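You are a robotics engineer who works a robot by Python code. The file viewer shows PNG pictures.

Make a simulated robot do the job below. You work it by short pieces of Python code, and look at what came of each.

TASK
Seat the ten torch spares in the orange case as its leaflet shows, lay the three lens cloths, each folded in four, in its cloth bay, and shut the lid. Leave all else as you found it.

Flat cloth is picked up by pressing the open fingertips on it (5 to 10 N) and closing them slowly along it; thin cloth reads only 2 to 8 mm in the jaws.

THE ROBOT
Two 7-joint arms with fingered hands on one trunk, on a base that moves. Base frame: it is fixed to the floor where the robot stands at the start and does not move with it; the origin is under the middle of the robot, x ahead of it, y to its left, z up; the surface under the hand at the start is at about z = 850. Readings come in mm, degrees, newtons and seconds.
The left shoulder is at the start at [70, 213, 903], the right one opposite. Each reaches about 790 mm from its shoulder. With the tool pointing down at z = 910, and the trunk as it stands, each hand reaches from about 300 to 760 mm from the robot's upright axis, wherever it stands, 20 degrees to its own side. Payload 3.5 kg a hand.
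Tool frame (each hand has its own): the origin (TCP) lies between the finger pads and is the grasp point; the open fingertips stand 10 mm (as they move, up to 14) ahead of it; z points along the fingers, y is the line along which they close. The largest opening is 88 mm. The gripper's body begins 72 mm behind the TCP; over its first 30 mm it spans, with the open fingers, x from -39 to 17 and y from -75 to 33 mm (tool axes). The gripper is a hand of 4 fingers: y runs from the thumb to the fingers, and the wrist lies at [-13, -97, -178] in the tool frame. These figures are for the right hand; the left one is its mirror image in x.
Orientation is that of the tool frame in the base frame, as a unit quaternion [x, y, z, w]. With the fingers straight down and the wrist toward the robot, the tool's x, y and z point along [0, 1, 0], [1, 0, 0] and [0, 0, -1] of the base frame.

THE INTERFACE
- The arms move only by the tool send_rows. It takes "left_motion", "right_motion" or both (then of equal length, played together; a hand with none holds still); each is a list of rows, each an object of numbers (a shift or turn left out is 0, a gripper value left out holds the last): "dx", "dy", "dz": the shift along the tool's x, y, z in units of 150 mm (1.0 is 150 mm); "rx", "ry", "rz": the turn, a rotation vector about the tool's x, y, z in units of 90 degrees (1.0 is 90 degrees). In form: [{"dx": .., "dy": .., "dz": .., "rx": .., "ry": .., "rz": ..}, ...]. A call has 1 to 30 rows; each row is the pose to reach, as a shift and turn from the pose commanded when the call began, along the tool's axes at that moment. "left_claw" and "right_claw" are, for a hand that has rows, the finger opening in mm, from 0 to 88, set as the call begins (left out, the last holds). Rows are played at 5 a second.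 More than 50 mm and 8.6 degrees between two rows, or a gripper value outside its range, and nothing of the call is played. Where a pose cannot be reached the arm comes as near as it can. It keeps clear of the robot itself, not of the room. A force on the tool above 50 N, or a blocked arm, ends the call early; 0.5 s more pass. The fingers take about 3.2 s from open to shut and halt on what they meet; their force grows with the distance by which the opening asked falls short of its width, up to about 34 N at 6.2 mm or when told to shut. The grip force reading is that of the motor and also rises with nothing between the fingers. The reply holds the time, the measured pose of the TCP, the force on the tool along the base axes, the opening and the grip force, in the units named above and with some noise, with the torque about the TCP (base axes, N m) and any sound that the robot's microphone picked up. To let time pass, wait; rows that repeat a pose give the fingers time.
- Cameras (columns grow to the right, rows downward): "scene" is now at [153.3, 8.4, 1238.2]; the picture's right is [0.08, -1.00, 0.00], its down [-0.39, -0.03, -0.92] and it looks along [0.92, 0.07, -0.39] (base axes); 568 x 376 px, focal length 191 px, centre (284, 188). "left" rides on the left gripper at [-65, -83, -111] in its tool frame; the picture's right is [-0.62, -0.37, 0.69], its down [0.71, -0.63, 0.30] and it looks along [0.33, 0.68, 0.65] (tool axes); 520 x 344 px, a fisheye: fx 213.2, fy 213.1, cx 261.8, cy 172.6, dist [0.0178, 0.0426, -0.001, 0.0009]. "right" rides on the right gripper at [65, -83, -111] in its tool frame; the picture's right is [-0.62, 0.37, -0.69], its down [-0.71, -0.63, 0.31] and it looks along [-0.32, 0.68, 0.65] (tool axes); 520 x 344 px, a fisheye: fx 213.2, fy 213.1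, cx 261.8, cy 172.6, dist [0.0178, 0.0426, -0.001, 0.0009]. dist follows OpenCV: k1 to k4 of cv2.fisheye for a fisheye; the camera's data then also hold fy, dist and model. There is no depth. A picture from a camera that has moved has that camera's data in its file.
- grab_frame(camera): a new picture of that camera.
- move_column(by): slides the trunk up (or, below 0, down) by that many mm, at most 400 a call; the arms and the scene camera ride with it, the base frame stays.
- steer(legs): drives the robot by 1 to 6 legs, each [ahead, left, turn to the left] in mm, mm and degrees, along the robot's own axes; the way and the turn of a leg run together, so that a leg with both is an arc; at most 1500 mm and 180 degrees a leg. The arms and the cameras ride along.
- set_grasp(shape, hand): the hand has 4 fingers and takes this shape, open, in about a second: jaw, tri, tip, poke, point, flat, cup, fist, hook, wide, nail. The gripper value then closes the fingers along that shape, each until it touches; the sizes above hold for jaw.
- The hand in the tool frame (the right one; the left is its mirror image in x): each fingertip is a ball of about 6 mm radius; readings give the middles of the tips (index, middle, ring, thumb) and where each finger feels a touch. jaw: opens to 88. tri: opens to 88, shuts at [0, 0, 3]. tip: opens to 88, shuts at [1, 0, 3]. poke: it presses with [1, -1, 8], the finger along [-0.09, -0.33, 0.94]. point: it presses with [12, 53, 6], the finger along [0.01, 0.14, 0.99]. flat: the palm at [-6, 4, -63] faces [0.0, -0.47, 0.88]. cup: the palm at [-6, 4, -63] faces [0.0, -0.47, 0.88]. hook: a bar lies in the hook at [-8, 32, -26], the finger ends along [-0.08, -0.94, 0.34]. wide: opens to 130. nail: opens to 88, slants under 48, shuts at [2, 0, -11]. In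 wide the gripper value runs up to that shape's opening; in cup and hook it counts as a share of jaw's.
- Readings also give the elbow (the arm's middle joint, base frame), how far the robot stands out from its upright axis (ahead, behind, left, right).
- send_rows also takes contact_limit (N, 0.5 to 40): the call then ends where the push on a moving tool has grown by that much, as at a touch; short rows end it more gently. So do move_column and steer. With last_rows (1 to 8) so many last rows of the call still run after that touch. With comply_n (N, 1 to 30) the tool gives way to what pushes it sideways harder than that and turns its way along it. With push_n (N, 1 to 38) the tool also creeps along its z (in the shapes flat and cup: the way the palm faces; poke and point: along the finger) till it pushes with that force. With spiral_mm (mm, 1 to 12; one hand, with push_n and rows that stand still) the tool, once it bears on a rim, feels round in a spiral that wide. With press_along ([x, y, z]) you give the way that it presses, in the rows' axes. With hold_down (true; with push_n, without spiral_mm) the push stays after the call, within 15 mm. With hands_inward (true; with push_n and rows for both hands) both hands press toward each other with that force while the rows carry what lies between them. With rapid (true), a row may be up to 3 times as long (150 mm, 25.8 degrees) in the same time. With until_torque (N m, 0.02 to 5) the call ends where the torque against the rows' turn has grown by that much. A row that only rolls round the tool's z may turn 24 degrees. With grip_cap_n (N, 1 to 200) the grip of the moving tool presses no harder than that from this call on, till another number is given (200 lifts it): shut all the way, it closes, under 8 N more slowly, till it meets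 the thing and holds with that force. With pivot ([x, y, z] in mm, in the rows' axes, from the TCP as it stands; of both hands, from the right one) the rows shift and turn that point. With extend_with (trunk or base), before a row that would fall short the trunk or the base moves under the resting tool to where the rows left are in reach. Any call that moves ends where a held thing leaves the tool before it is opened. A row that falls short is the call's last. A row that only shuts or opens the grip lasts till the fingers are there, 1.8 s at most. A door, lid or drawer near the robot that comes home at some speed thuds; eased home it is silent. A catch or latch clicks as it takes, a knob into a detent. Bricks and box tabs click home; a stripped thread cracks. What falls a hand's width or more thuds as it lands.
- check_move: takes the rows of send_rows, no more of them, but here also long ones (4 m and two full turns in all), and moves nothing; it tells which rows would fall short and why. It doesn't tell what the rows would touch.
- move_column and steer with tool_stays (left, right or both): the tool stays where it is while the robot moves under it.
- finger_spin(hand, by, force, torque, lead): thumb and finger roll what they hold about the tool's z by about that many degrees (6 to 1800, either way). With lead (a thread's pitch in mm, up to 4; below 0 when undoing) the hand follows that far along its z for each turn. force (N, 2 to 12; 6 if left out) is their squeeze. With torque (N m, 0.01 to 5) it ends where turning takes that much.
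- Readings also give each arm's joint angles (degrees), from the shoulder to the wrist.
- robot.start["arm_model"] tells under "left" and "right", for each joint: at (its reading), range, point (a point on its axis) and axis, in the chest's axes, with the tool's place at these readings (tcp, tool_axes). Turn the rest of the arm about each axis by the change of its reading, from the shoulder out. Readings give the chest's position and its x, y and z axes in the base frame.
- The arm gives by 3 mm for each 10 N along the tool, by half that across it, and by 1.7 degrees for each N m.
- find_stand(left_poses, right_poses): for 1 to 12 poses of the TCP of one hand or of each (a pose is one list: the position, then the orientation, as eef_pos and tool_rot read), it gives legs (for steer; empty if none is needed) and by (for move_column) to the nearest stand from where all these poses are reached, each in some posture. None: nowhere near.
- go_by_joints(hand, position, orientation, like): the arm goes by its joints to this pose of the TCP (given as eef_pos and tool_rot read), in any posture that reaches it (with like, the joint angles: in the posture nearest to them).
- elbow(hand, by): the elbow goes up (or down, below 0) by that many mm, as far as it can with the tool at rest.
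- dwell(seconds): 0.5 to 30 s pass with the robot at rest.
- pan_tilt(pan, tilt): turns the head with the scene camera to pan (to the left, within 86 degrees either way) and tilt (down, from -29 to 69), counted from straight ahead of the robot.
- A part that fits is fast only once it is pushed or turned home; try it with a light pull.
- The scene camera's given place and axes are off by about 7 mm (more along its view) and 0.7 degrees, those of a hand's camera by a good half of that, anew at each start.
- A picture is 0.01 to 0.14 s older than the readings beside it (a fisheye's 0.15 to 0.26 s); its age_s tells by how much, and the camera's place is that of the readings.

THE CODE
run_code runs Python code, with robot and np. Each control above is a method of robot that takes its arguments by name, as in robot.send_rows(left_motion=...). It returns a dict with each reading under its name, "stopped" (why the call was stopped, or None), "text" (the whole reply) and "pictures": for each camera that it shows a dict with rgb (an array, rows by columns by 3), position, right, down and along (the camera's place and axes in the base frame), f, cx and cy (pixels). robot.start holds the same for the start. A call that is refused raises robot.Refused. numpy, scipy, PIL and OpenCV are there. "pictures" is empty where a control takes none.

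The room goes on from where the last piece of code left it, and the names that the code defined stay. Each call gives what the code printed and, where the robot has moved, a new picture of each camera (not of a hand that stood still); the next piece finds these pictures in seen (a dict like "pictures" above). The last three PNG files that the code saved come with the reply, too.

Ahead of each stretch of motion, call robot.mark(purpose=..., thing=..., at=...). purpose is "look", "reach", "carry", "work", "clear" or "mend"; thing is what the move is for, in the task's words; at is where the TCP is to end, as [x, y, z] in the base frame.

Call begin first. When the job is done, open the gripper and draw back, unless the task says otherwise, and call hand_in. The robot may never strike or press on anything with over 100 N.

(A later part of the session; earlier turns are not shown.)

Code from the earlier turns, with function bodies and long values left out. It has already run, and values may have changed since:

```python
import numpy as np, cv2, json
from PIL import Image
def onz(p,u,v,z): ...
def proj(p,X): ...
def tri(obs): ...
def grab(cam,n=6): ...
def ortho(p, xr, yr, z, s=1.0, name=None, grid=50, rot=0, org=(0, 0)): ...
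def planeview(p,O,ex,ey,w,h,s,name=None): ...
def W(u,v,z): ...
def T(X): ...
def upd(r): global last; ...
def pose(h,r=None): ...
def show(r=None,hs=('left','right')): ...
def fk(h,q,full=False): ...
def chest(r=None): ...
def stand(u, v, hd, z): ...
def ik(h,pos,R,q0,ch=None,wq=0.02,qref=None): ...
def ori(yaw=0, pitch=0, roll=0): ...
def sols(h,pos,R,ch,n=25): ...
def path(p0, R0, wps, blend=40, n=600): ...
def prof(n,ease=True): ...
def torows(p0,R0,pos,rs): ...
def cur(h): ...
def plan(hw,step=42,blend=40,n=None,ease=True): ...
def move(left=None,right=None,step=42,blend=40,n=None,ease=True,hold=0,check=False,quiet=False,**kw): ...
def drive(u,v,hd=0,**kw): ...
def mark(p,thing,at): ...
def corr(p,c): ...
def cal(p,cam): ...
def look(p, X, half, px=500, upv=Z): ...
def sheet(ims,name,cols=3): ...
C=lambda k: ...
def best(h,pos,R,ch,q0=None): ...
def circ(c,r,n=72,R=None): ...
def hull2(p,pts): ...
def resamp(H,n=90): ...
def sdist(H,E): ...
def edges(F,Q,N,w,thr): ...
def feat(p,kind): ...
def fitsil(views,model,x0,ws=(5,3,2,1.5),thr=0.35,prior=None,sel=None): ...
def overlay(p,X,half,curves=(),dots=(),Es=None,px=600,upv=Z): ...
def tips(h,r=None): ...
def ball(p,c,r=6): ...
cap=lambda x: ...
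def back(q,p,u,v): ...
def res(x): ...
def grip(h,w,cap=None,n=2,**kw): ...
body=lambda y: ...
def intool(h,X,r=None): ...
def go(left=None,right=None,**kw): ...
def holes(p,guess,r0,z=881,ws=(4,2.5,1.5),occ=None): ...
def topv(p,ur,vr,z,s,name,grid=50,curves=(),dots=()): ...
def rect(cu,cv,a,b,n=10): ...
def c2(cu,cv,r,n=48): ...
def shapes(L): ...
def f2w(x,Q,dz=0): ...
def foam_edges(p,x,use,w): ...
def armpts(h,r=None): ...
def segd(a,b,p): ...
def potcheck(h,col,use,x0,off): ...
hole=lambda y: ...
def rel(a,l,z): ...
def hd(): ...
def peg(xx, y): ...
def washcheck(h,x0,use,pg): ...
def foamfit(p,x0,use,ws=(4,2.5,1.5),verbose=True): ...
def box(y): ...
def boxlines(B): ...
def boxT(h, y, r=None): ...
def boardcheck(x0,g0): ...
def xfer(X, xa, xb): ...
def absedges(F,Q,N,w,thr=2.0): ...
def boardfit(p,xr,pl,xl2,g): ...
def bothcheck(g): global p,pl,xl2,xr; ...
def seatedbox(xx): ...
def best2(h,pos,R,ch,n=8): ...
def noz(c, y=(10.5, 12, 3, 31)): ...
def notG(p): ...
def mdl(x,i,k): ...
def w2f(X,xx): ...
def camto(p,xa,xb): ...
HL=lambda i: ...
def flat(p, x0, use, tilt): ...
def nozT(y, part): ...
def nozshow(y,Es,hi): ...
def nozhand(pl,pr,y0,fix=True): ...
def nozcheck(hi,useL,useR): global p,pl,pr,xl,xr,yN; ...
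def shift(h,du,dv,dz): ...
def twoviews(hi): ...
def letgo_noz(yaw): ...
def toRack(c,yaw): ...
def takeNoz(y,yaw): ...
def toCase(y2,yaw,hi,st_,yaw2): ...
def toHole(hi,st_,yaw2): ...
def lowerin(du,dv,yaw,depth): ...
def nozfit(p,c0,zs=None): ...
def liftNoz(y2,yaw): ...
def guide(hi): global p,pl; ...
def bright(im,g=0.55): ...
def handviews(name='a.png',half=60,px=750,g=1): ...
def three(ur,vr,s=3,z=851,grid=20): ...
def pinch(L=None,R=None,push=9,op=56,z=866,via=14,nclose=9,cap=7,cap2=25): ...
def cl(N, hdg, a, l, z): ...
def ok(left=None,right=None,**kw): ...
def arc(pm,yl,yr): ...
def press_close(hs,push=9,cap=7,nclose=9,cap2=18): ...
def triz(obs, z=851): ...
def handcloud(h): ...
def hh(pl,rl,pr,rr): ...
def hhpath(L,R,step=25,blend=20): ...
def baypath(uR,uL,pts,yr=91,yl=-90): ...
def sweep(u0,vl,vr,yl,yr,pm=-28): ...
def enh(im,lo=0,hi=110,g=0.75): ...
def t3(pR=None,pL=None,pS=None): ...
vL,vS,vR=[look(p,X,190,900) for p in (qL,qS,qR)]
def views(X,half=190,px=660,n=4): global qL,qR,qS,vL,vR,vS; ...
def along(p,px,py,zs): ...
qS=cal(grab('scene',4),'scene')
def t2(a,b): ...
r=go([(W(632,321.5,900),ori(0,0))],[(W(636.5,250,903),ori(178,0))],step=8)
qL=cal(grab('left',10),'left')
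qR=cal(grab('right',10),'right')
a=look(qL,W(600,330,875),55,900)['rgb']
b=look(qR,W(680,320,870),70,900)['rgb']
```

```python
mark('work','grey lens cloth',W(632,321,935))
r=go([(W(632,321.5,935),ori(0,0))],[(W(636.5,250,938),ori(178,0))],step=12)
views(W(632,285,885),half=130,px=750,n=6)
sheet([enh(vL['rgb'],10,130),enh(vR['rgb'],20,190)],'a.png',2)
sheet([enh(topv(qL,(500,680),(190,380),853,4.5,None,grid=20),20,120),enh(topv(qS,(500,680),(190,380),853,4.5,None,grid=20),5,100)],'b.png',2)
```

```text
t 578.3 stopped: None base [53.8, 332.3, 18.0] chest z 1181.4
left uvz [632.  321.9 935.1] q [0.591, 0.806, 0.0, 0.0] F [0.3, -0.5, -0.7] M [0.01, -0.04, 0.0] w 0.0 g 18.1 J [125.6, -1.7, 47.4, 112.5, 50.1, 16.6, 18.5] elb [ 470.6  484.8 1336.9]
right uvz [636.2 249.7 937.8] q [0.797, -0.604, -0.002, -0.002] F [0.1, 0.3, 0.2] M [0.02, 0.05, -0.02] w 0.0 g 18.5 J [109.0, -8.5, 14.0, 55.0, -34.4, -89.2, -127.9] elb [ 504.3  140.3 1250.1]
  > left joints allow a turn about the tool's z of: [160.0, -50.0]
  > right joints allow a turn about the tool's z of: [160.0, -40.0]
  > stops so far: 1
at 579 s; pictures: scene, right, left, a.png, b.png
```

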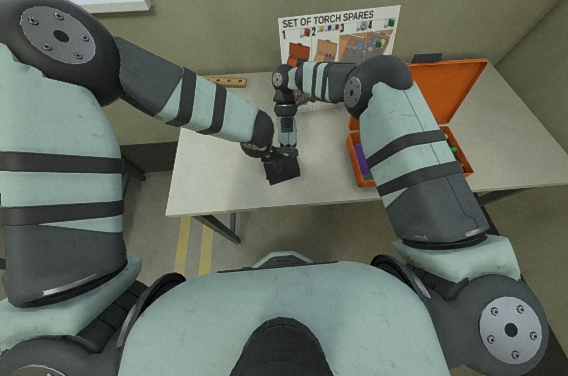

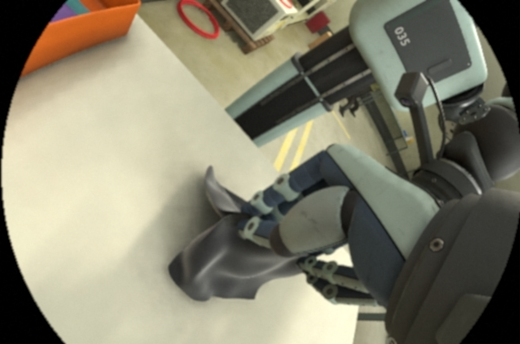

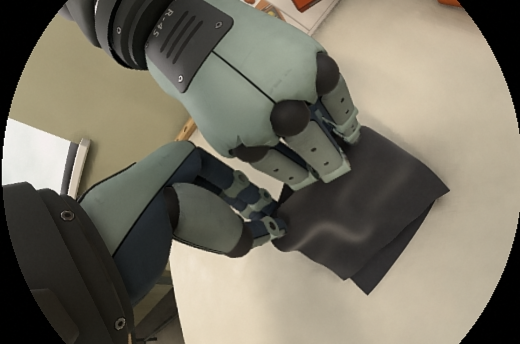

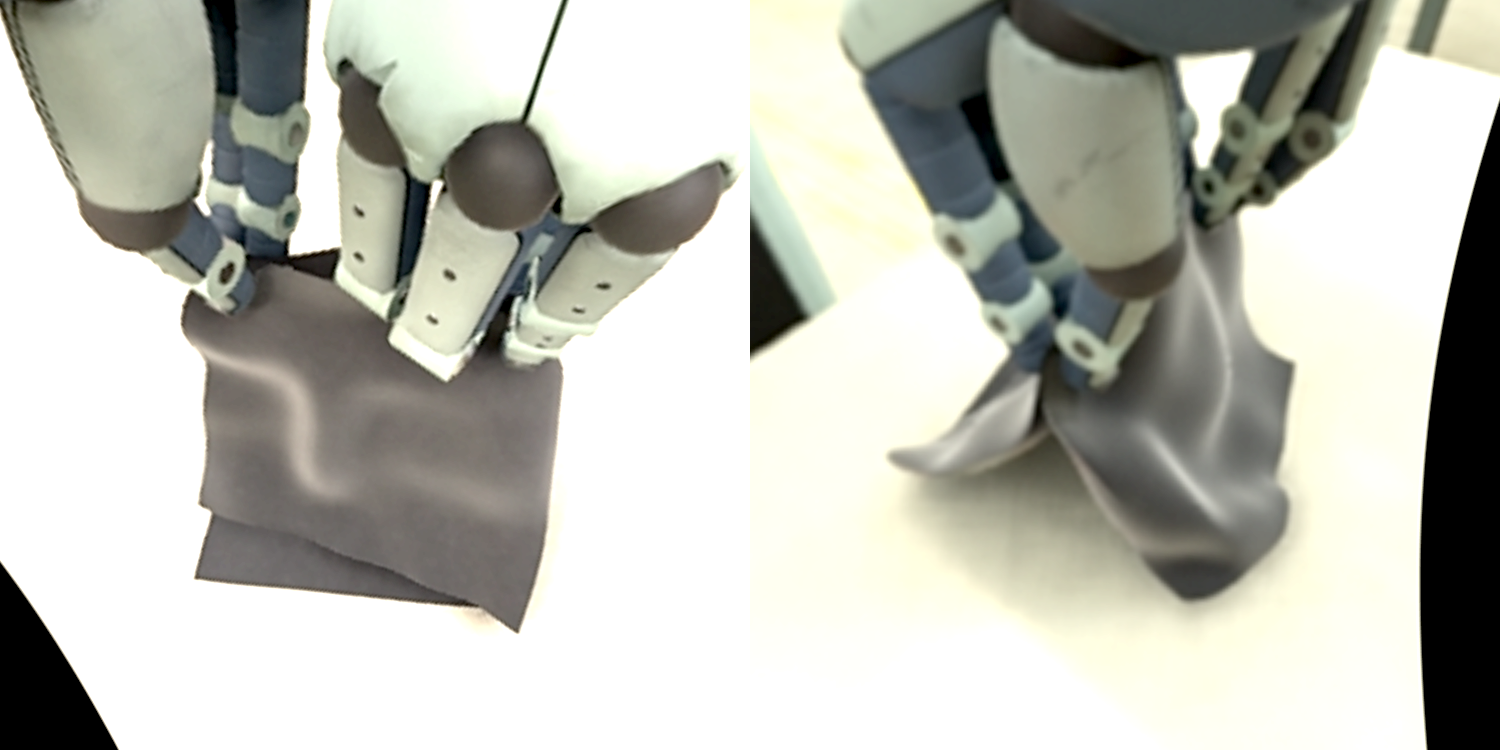

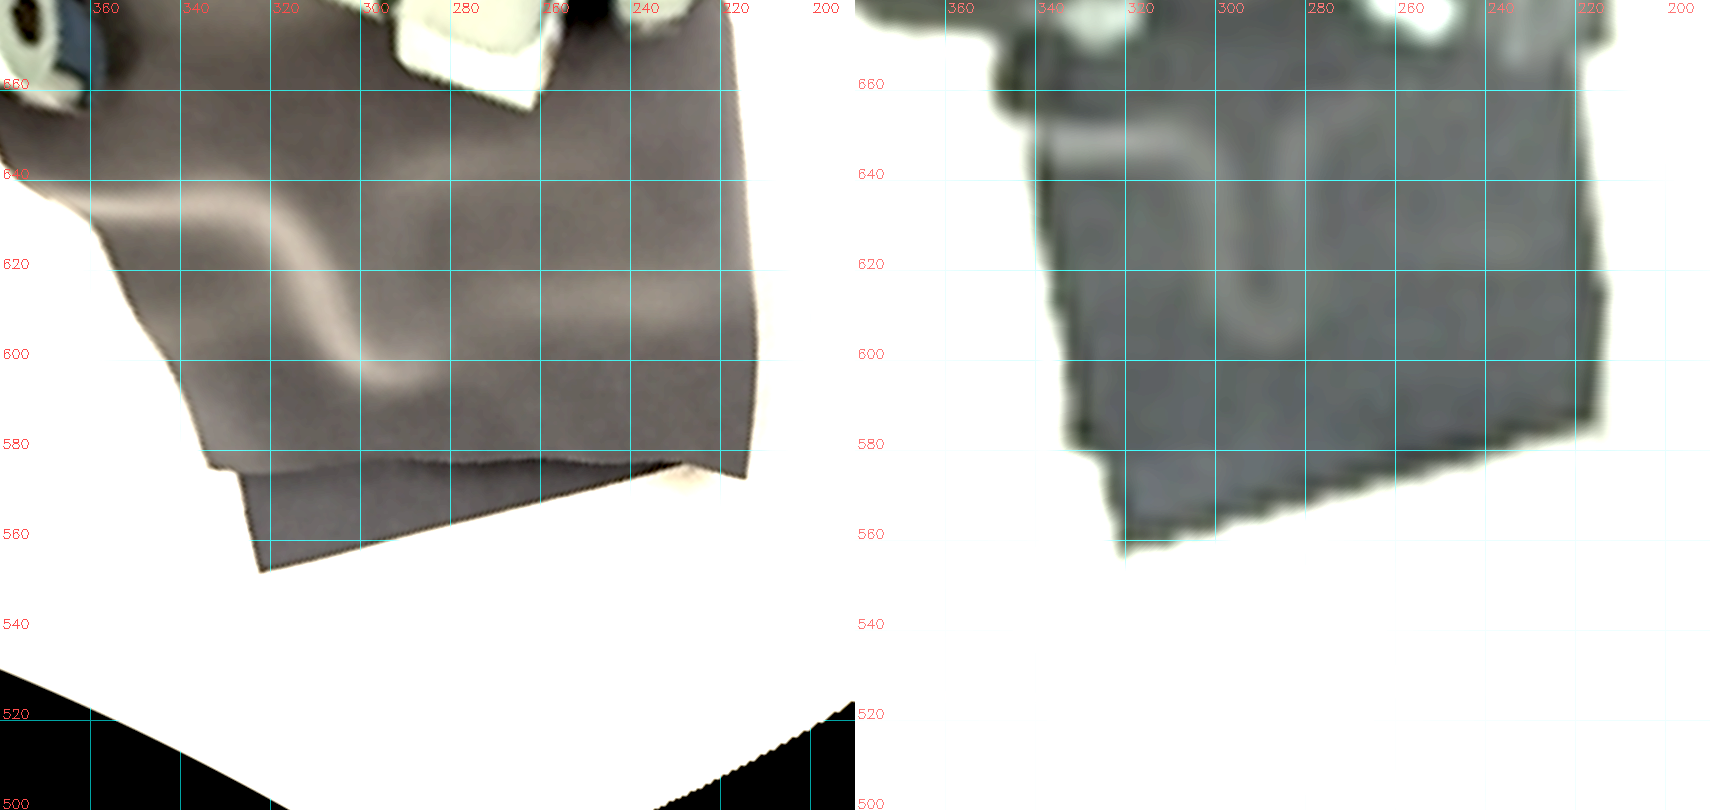

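```python
def pair(cu,cv,z,a,d=71.5):
    # a: 0 = now (left at +v), -90 = left far
    e=np.array([-np.sin(np.radians(a)),np.cos(np.radians(a))])*d/2
    return (W(cu+e[0]-2,cv+e[1],z),ori(a,0)),(W(cu-e[0]+2,cv-e[1],z+2.5),ori(178+a*87/90,0))
pp=[pair(634,286,975,0),pair(626,290,1000,-22),pair(615,295,1012,-45),pair(604,301,1019,-68),pair(593,306,1022,-90,73)]
L=[p[0] for p in pp]; R=[p[1] for p in pp]
print([T(p[0]) for p in L]); print([T(p[0]) for p in R])
print(ok(L,R,step=28,blend=14)); print(np.round(hhpath(L,R,28,14)))
```

```text
[array([632. , 321.8, 975. ]), array([ 637.4,  323.1, 1000. ]), array([ 638.3,  320.3, 1012. ]), array([ 635.1,  314.4, 1019. ]), array([ 627.5,  306. , 1022. ])]
[array([636. , 250.3, 977.5]), array([ 614.6,  256.9, 1002.5]), array([ 591.7,  269.7, 1014.5]), array([ 572.9,  287.6, 1021.5]), array([ 558.5,  306. , 1024.5])]
['every row is in reach']
[12. 11. 10. 10.  9. 10. 10.  8.  8.  8.  8.  8.  7.  7.  7.  8.  8.  7.
  8.  8.  9. 10.]
at 579 s; pictures: scene
```

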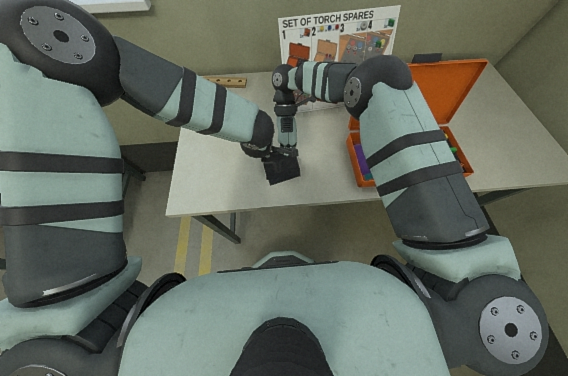

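```python
mark('work','grey lens cloth',W(627.5,306,1022))
r=go(L,R,step=28,blend=14)
views(W(593,306,960),half=130,px=750,n=6)
sheet([enh(vL['rgb'],10,150),enh(vR['rgb'],20,190)],'a.png',2); Image.fromarray(enh(vS['rgb'],5,110)).save('b.png')
```

```text
t 583.6 stopped: None base [53.8, 332.3, 18.0] chest z 1180.8
left uvz [ 627.4  305.7 1021.8] q [0.988, 0.156, 0.002, -0.001] F [-0.2, -0.4, -0.7] M [-0.01, 0.02, 0.0] w 0.0 g 18.1 J [128.3, 18.6, 43.9, 97.7, 9.6, -33.5, -81.0] elb [ 456.9  589.9 1342. ]
right uvz [ 557.8  306.5 1024.6] q [-0.162, 0.987, -0.003, 0.0] F [0.9, 0.5, 0.2] M [-0.04, 0.04, 0.05] w 0.0 g 18.5 J [142.3, 11.6, 30.1, 114.0, -9.6, -24.7, -69.6] elb [ 419.4   44.4 1397. ]
  > left joints allow a turn about the tool's z of: [120.0, -80.0]
  > right joints allow a turn about the tool's z of: [100.0, -70.0]
  > stops so far: 1
at 584 s; pictures: scene, right, left, a.png, b.png
```

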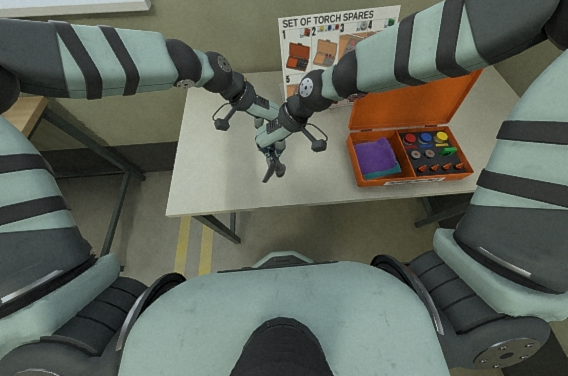

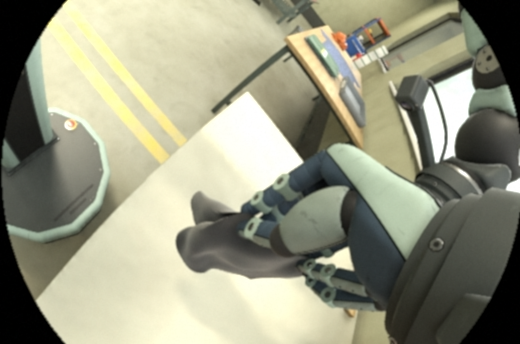

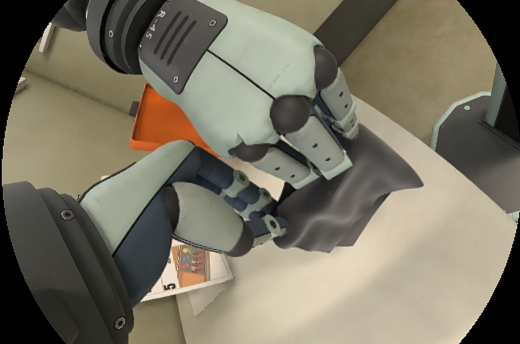

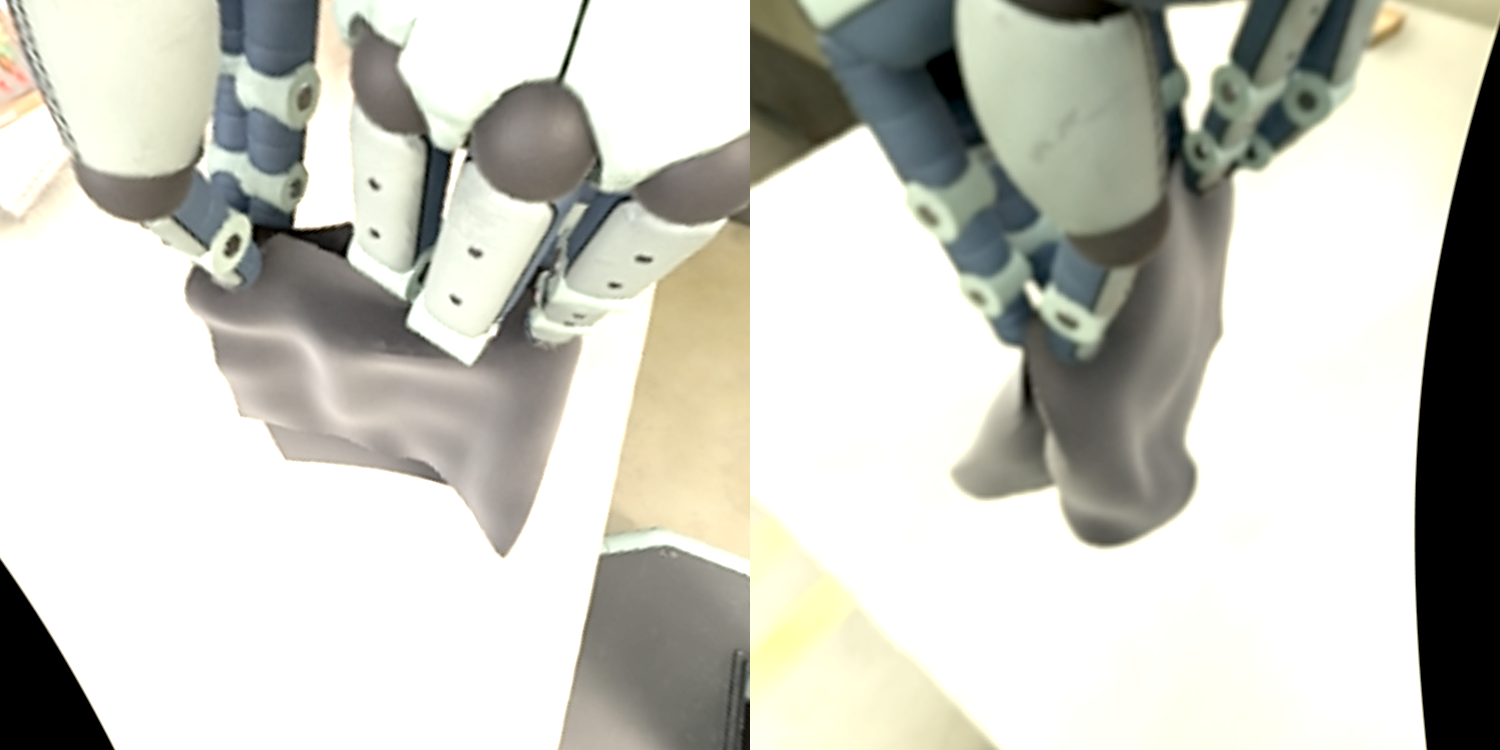

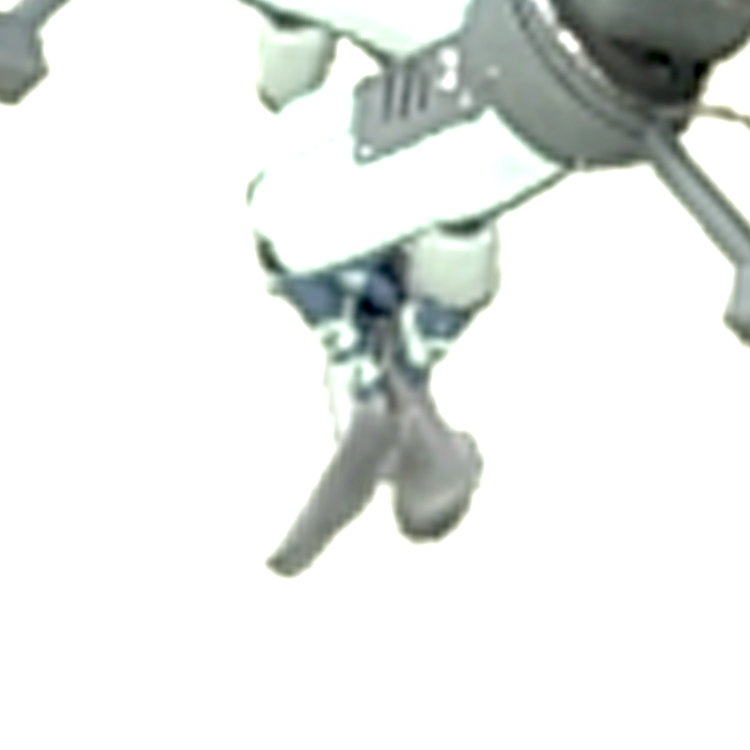

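```python
mark('carry','grey lens cloth',W(658,72,1022))
r=drive(183,66,0); show(r,('left','right'))
q=three((480,780),(-200,140),s=2.4,z=880)
```

```text
stand [178.4  65.6] -0.3 stopped None
t 586.4 stopped: None base [150.0, 116.7, 17.4] chest z 1180.8
left uvz [ 656.6   68.9 1022. ] q [0.988, 0.153, 0.002, 0.0] F [0.0, -0.7, -0.3] M [0.04, 0.05, -0.02] w 0.0 g 18.2 J [128.3, 18.6, 43.9, 97.7, 9.7, -33.4, -80.9] elb [ 487.7  354.5 1341.8]
right uvz [ 587.3   70.  1024.5] q [-0.159, 0.987, -0.004, 0.0] F [0.9, 0.2, 0.2] M [0.02, 0.04, 0.03] w 0.0 g 17.7 J [142.2, 11.6, 30.1, 113.9, -9.6, -24.7, -69.7] elb [ 447.1 -191.  1396. ]
  > stops so far: 1
at 587 s; pictures: scene, right, left, a.png, b.png
```

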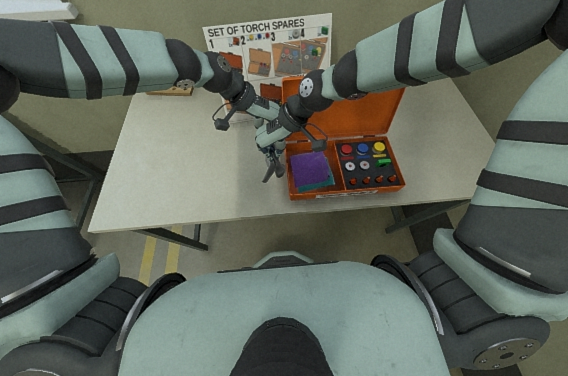

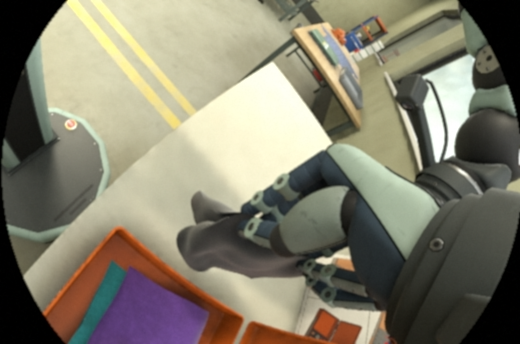

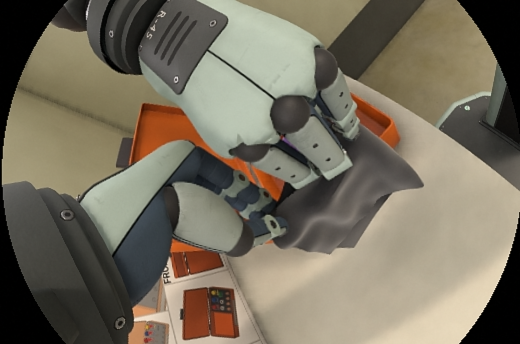

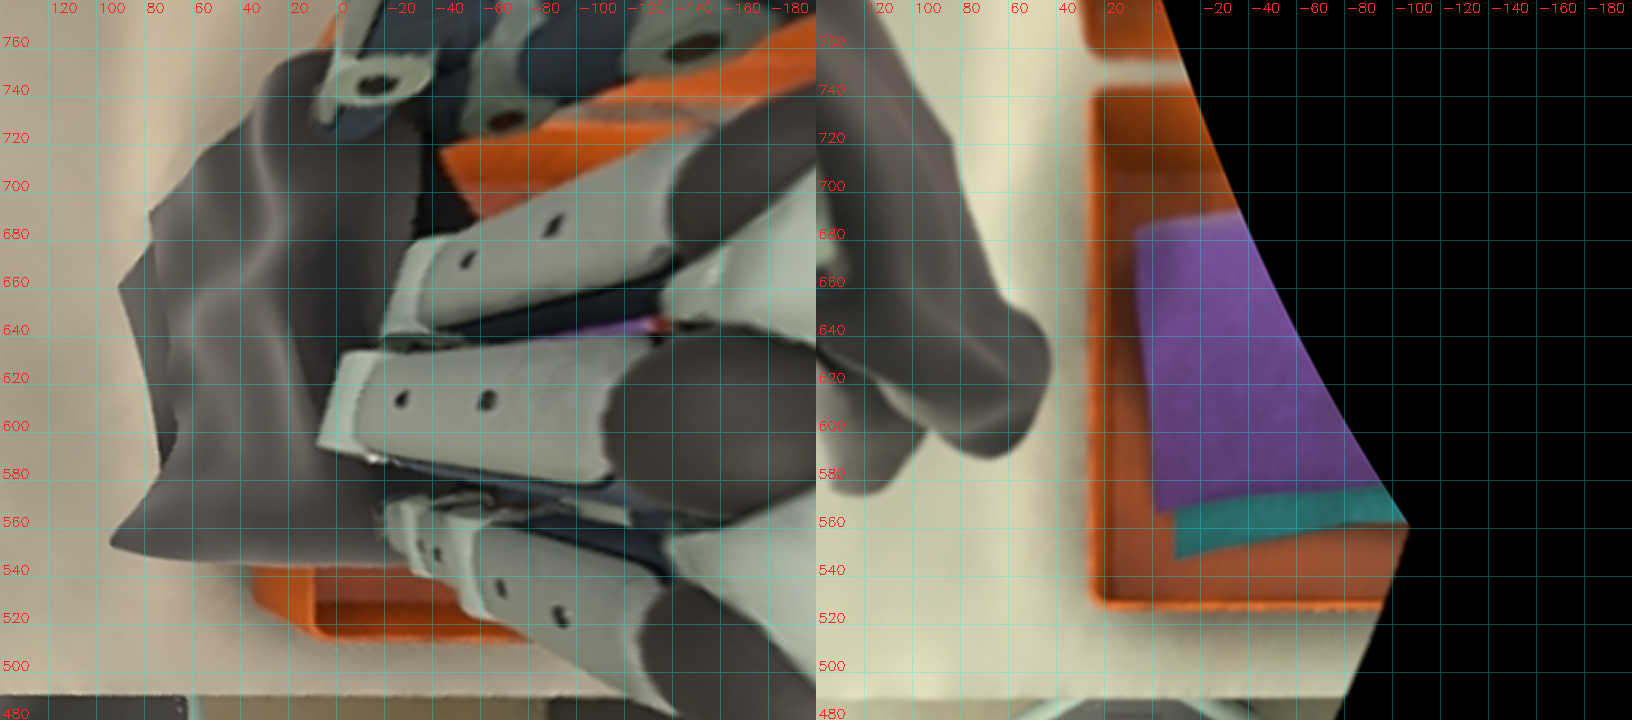

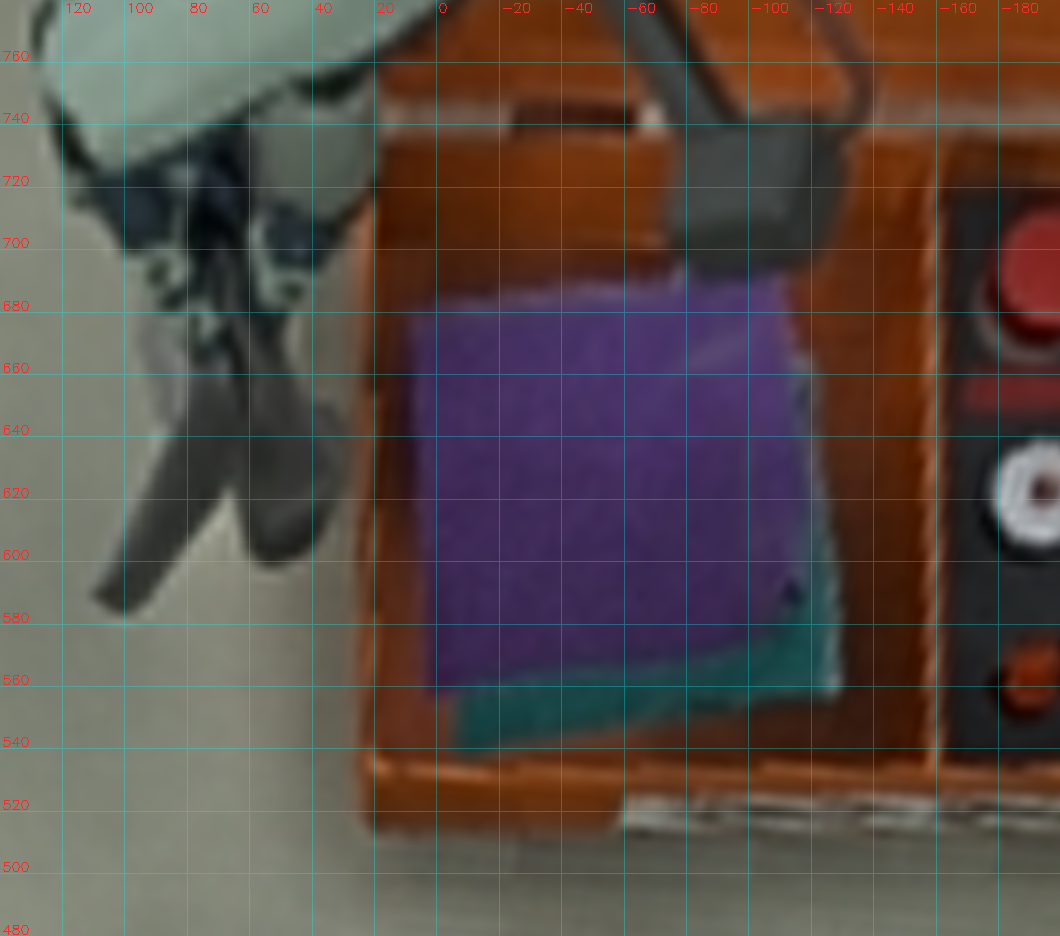

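```python
a=baypath(589,657,[(66,980,0),(0,970,6),(-58,944,12),(-106,908,15)])
print(ok(a['left'],a['right'],step=16,blend=22)); print(np.round(hhpath(a['left'],a['right'],16,22)))
mark('carry','grey lens cloth',W(657,-106,906))
r=go(**a,step=16,blend=22)
q=three((480,780),(-200,140),s=2.4,z=885)
```

```text
['every row is in reach']
[9. 9. 9. 9. 8. 8. 8. 8. 8. 8. 8. 8. 8. 8. 8. 8. 8.]
t 591.7 stopped: None base [149.9, 116.7, 17.4] chest z 1180.3
left uvz [ 656.7 -106.1  905. ] q [0.98, 0.152, -0.021, -0.128] F [0.0, -0.5, -0.2] M [0.04, 0.03, 0.0] w 0.0 g 17.5 J [106.9, -22.5, 47.3, 56.9, 25.5, -36.5, -76.2] elb [ 508.7  146.4 1238.9]
right uvz [ 589.3 -105.8  907.7] q [-0.163, 0.978, 0.129, -0.021] F [0.9, 0.3, 0.0] M [0.0, 0.07, 0.08] w 0.0 g 17.6 J [125.6, 37.7, 4.5, 109.0, -25.4, -34.5, -105.2] elb [ 455.6 -324.7 1294. ]
  > left joints allow a turn about the tool's z of: [0.0, -30.0]
  > right joints allow a turn about the tool's z of: [160.0, -70.0]
  > stops so far: 1
at 592 s; pictures: scene, right, left, a.png, b.png
```

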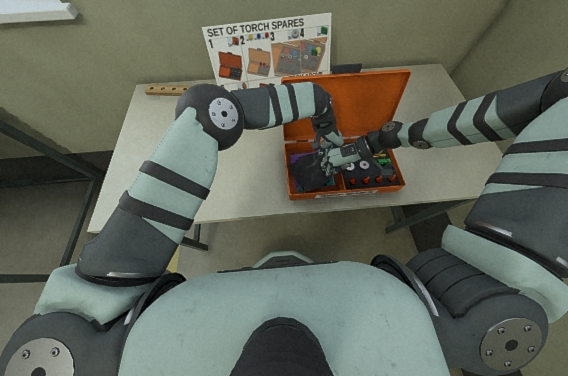

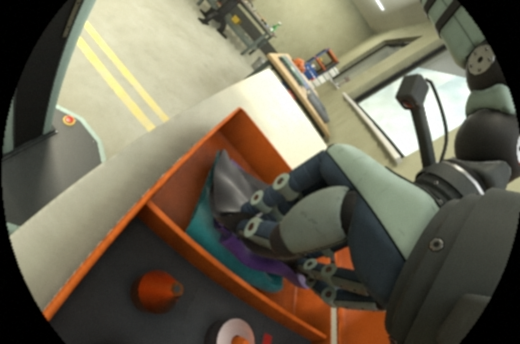

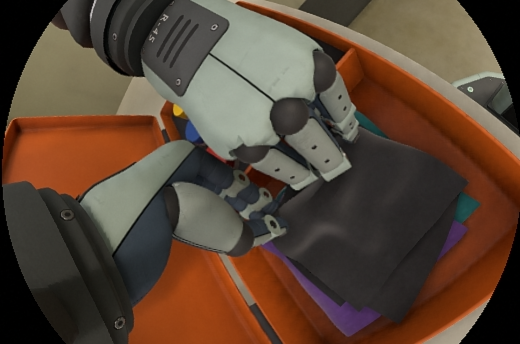

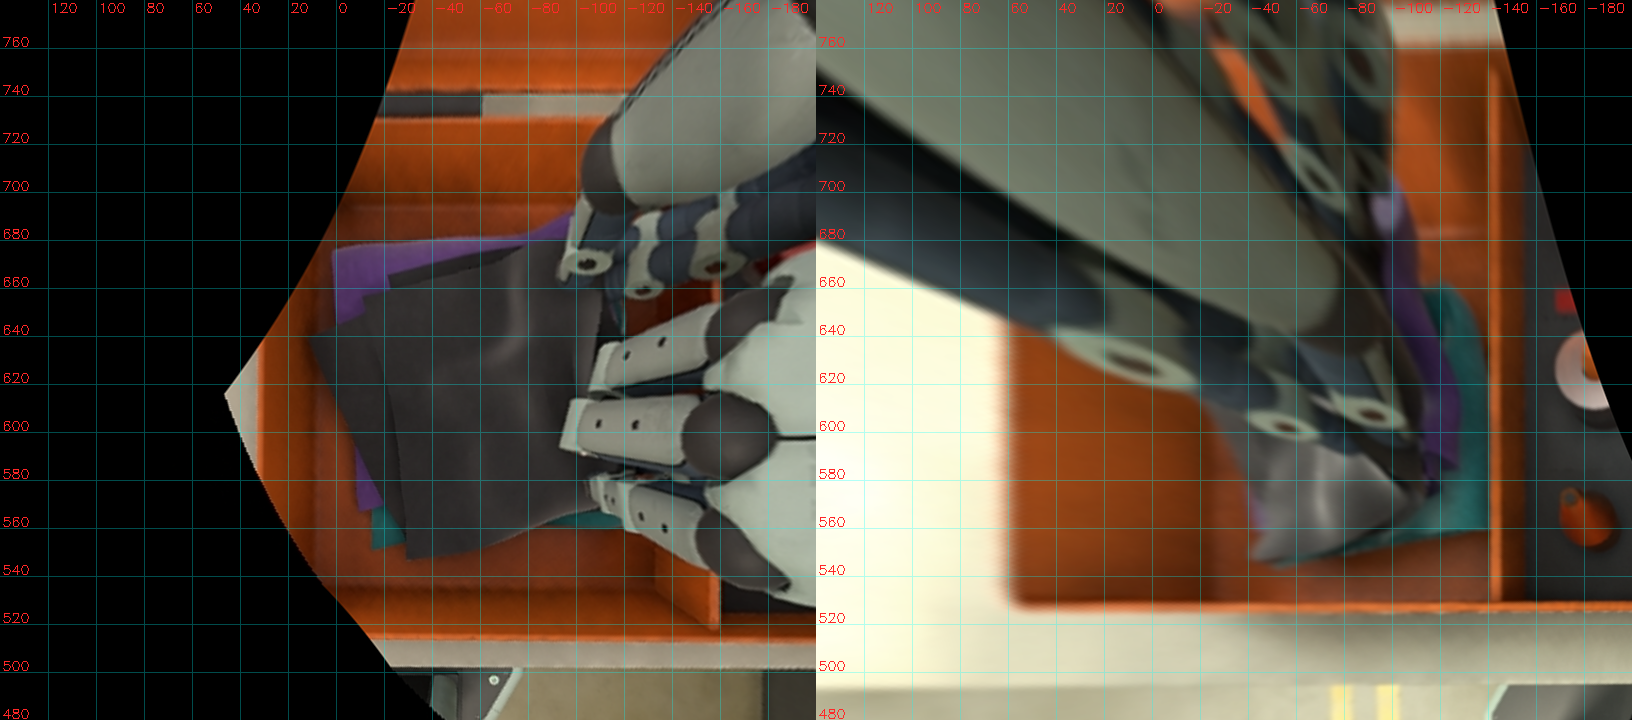

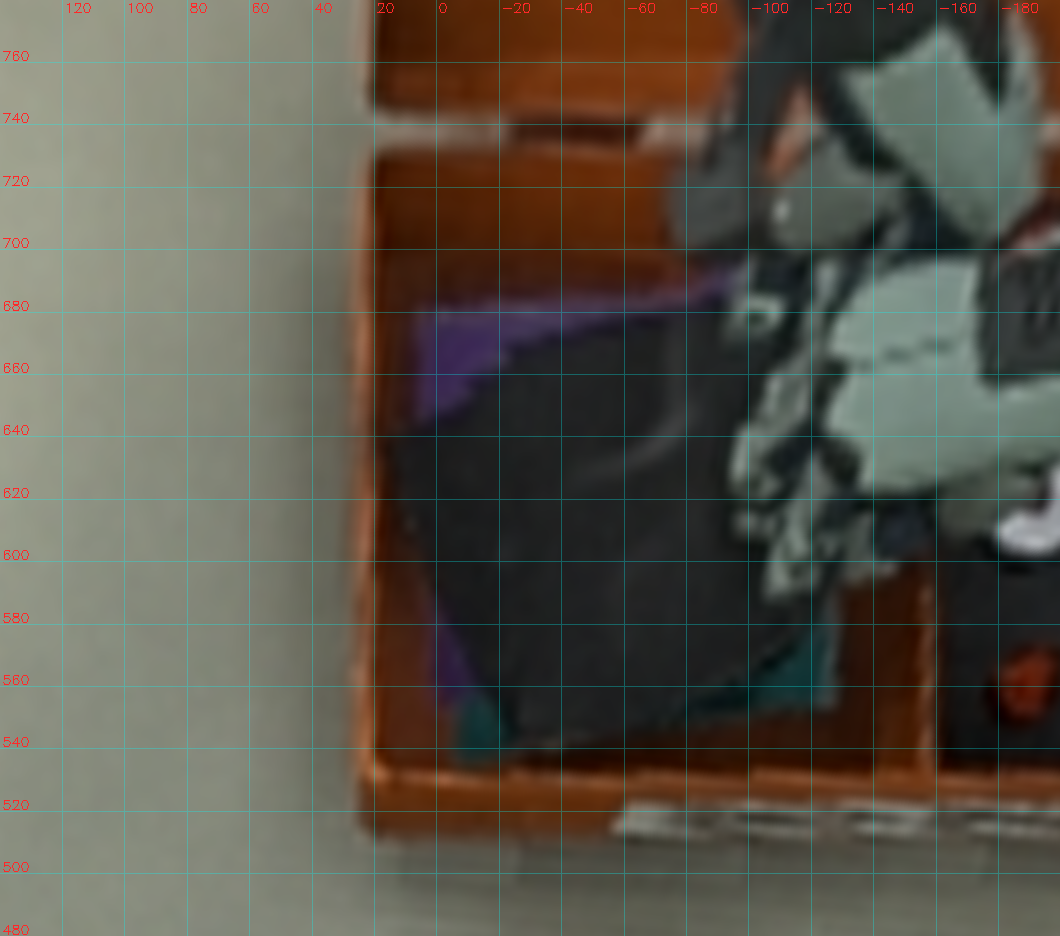

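```python
qL=cal(grab('left',12),'left')
Image.fromarray(enh(topv(qL,(520,720),(-130,40),880,6,None,grid=20),25,100)).save('a.png')
Image.fromarray(enh(look(qL,W(620,-10,878),60,1000)['rgb'],30,90)).save('b.png')
```

```text
at 592 s; pictures: a.png, b.png
```

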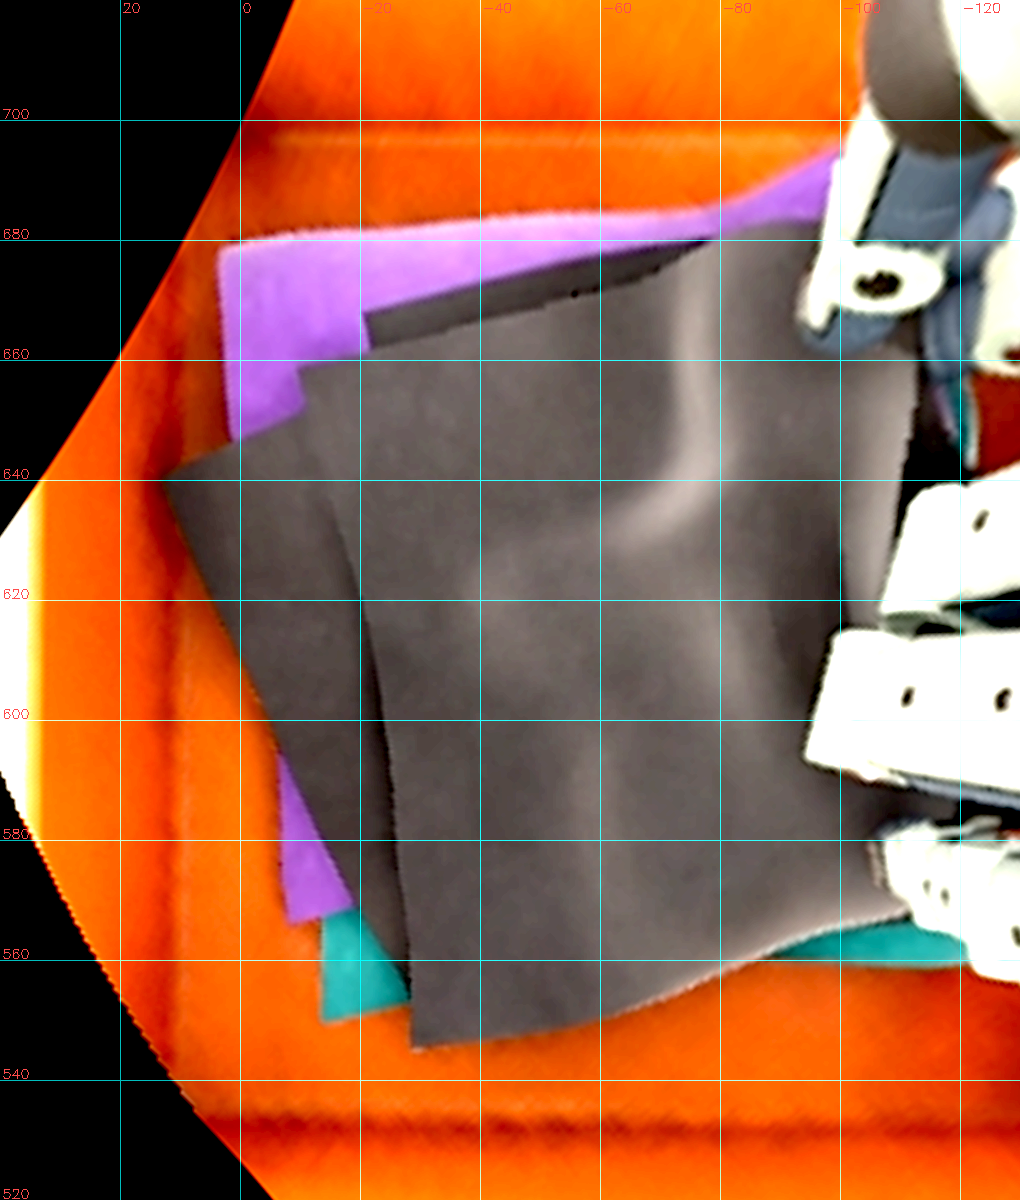

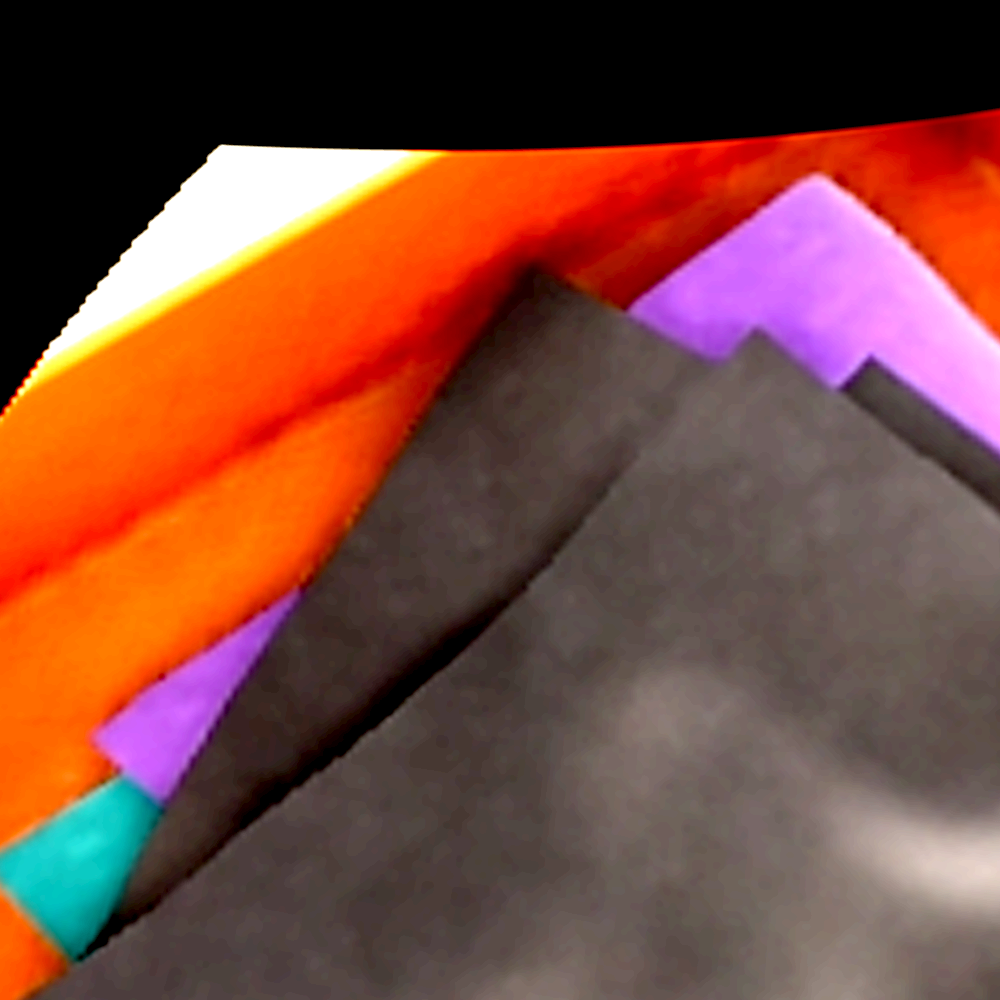

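```python
a=look(qR,W(585,295,950),70,900)['rgb']; b=look(qS,W(585,300,950),75,900)['rgb']
sheet([enh(a,40,190),enh(b,20,130)],'a.png',2)
qR2=cal(grab('right',10),'right')
Image.fromarray(enh(look(qR2,W(590,-85,885),75,1100)['rgb'],20,190)).save('b.png')
```

```text
at 592 s; pictures: a.png, b.png
```

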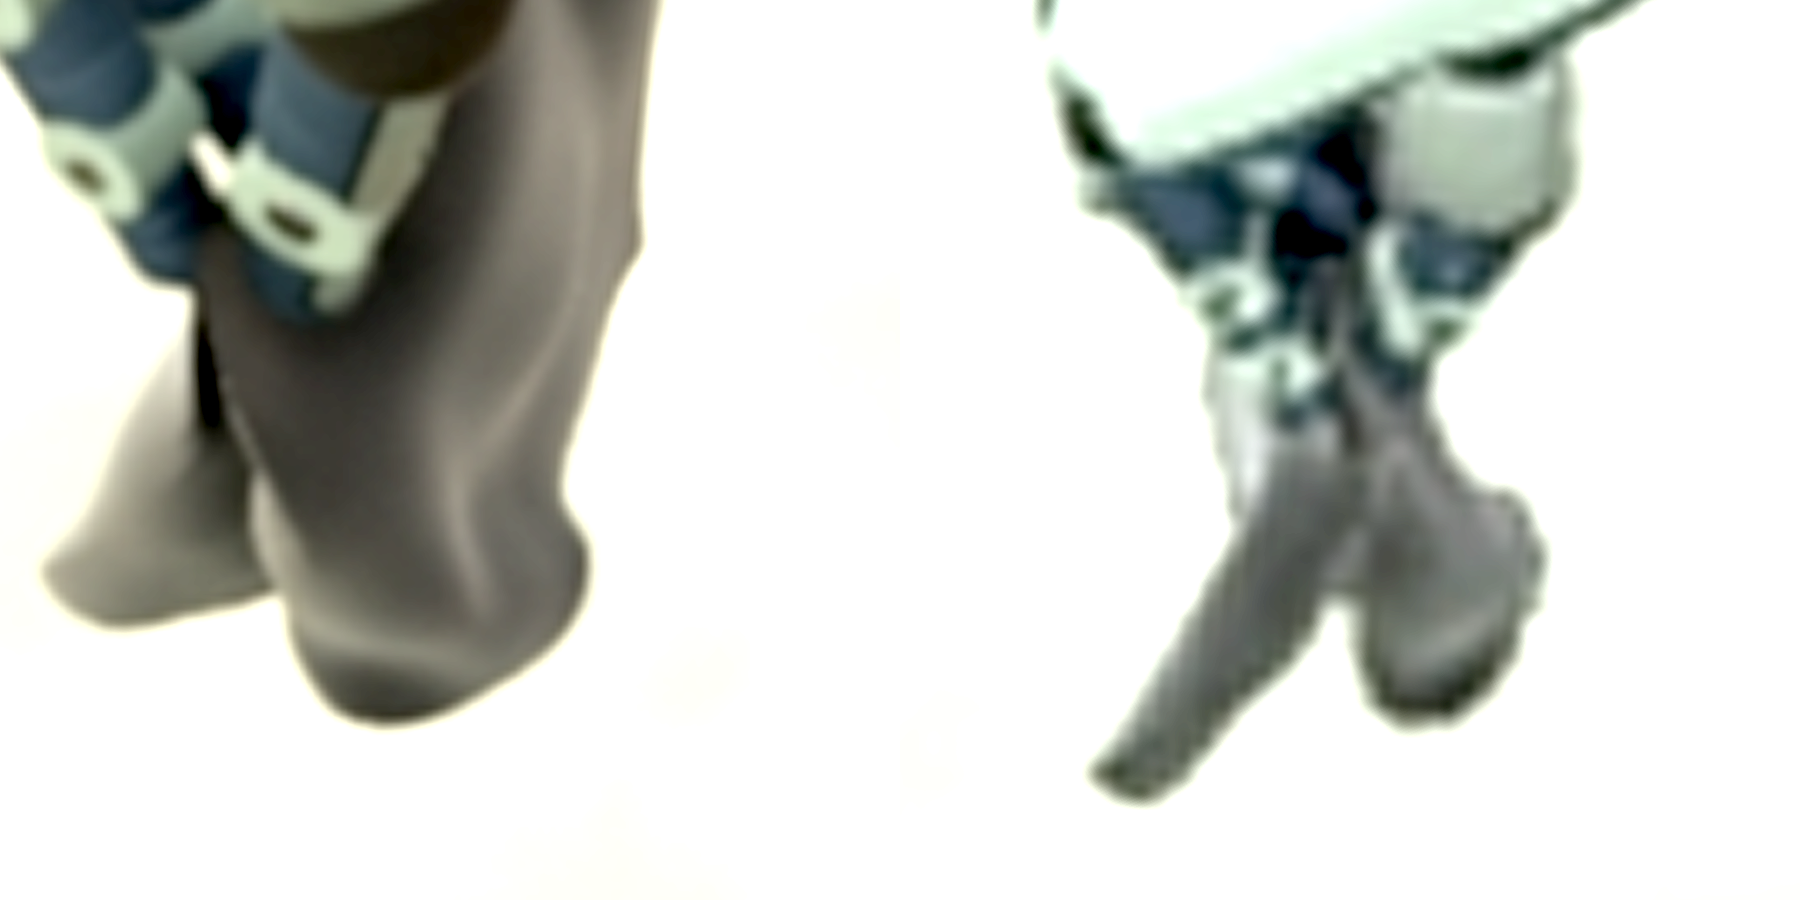

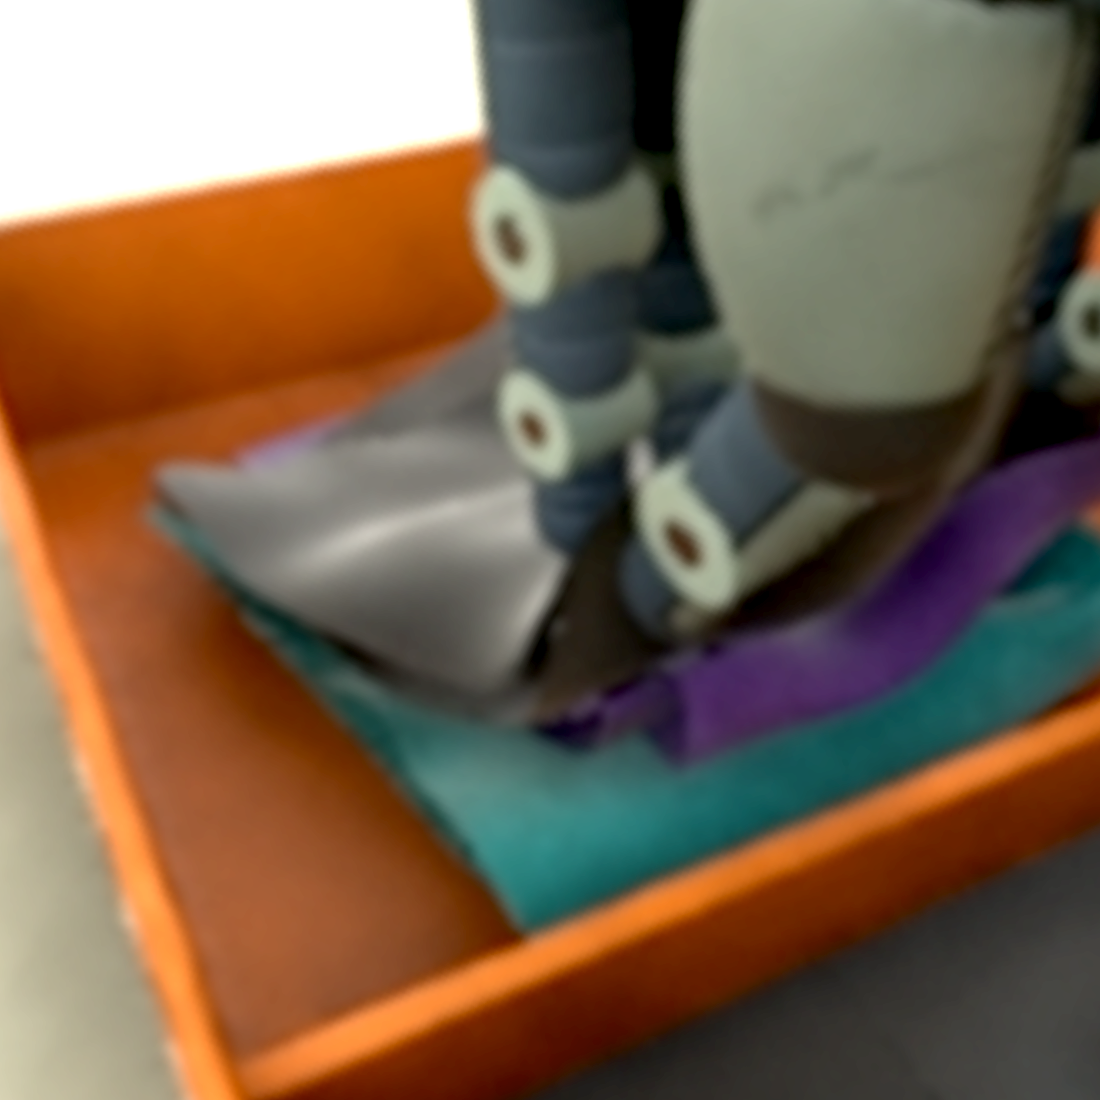

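```python
qL=cal(grab('left',30),'left')
im=topv(qL,(630,700),(-100,20),880,12,None,grid=1000)
g=im.astype(float).mean(2)
Image.fromarray(np.clip((g-38)/(68-38)*255,0,255).astype(np.uint8)).save('a.png')
im=topv(qL,(530,700),(-125,25),880,6,None,grid=1000)
g=im.astype(float).mean(2)
Image.fromarray(np.clip((g-40)/(64-40)*255,0,255).astype(np.uint8)).save('b.png')
print(T(qL['position']))
```

```text
[ 590.5  -53.7 1034.2]
at 592 s; pictures: a.png, b.png
```

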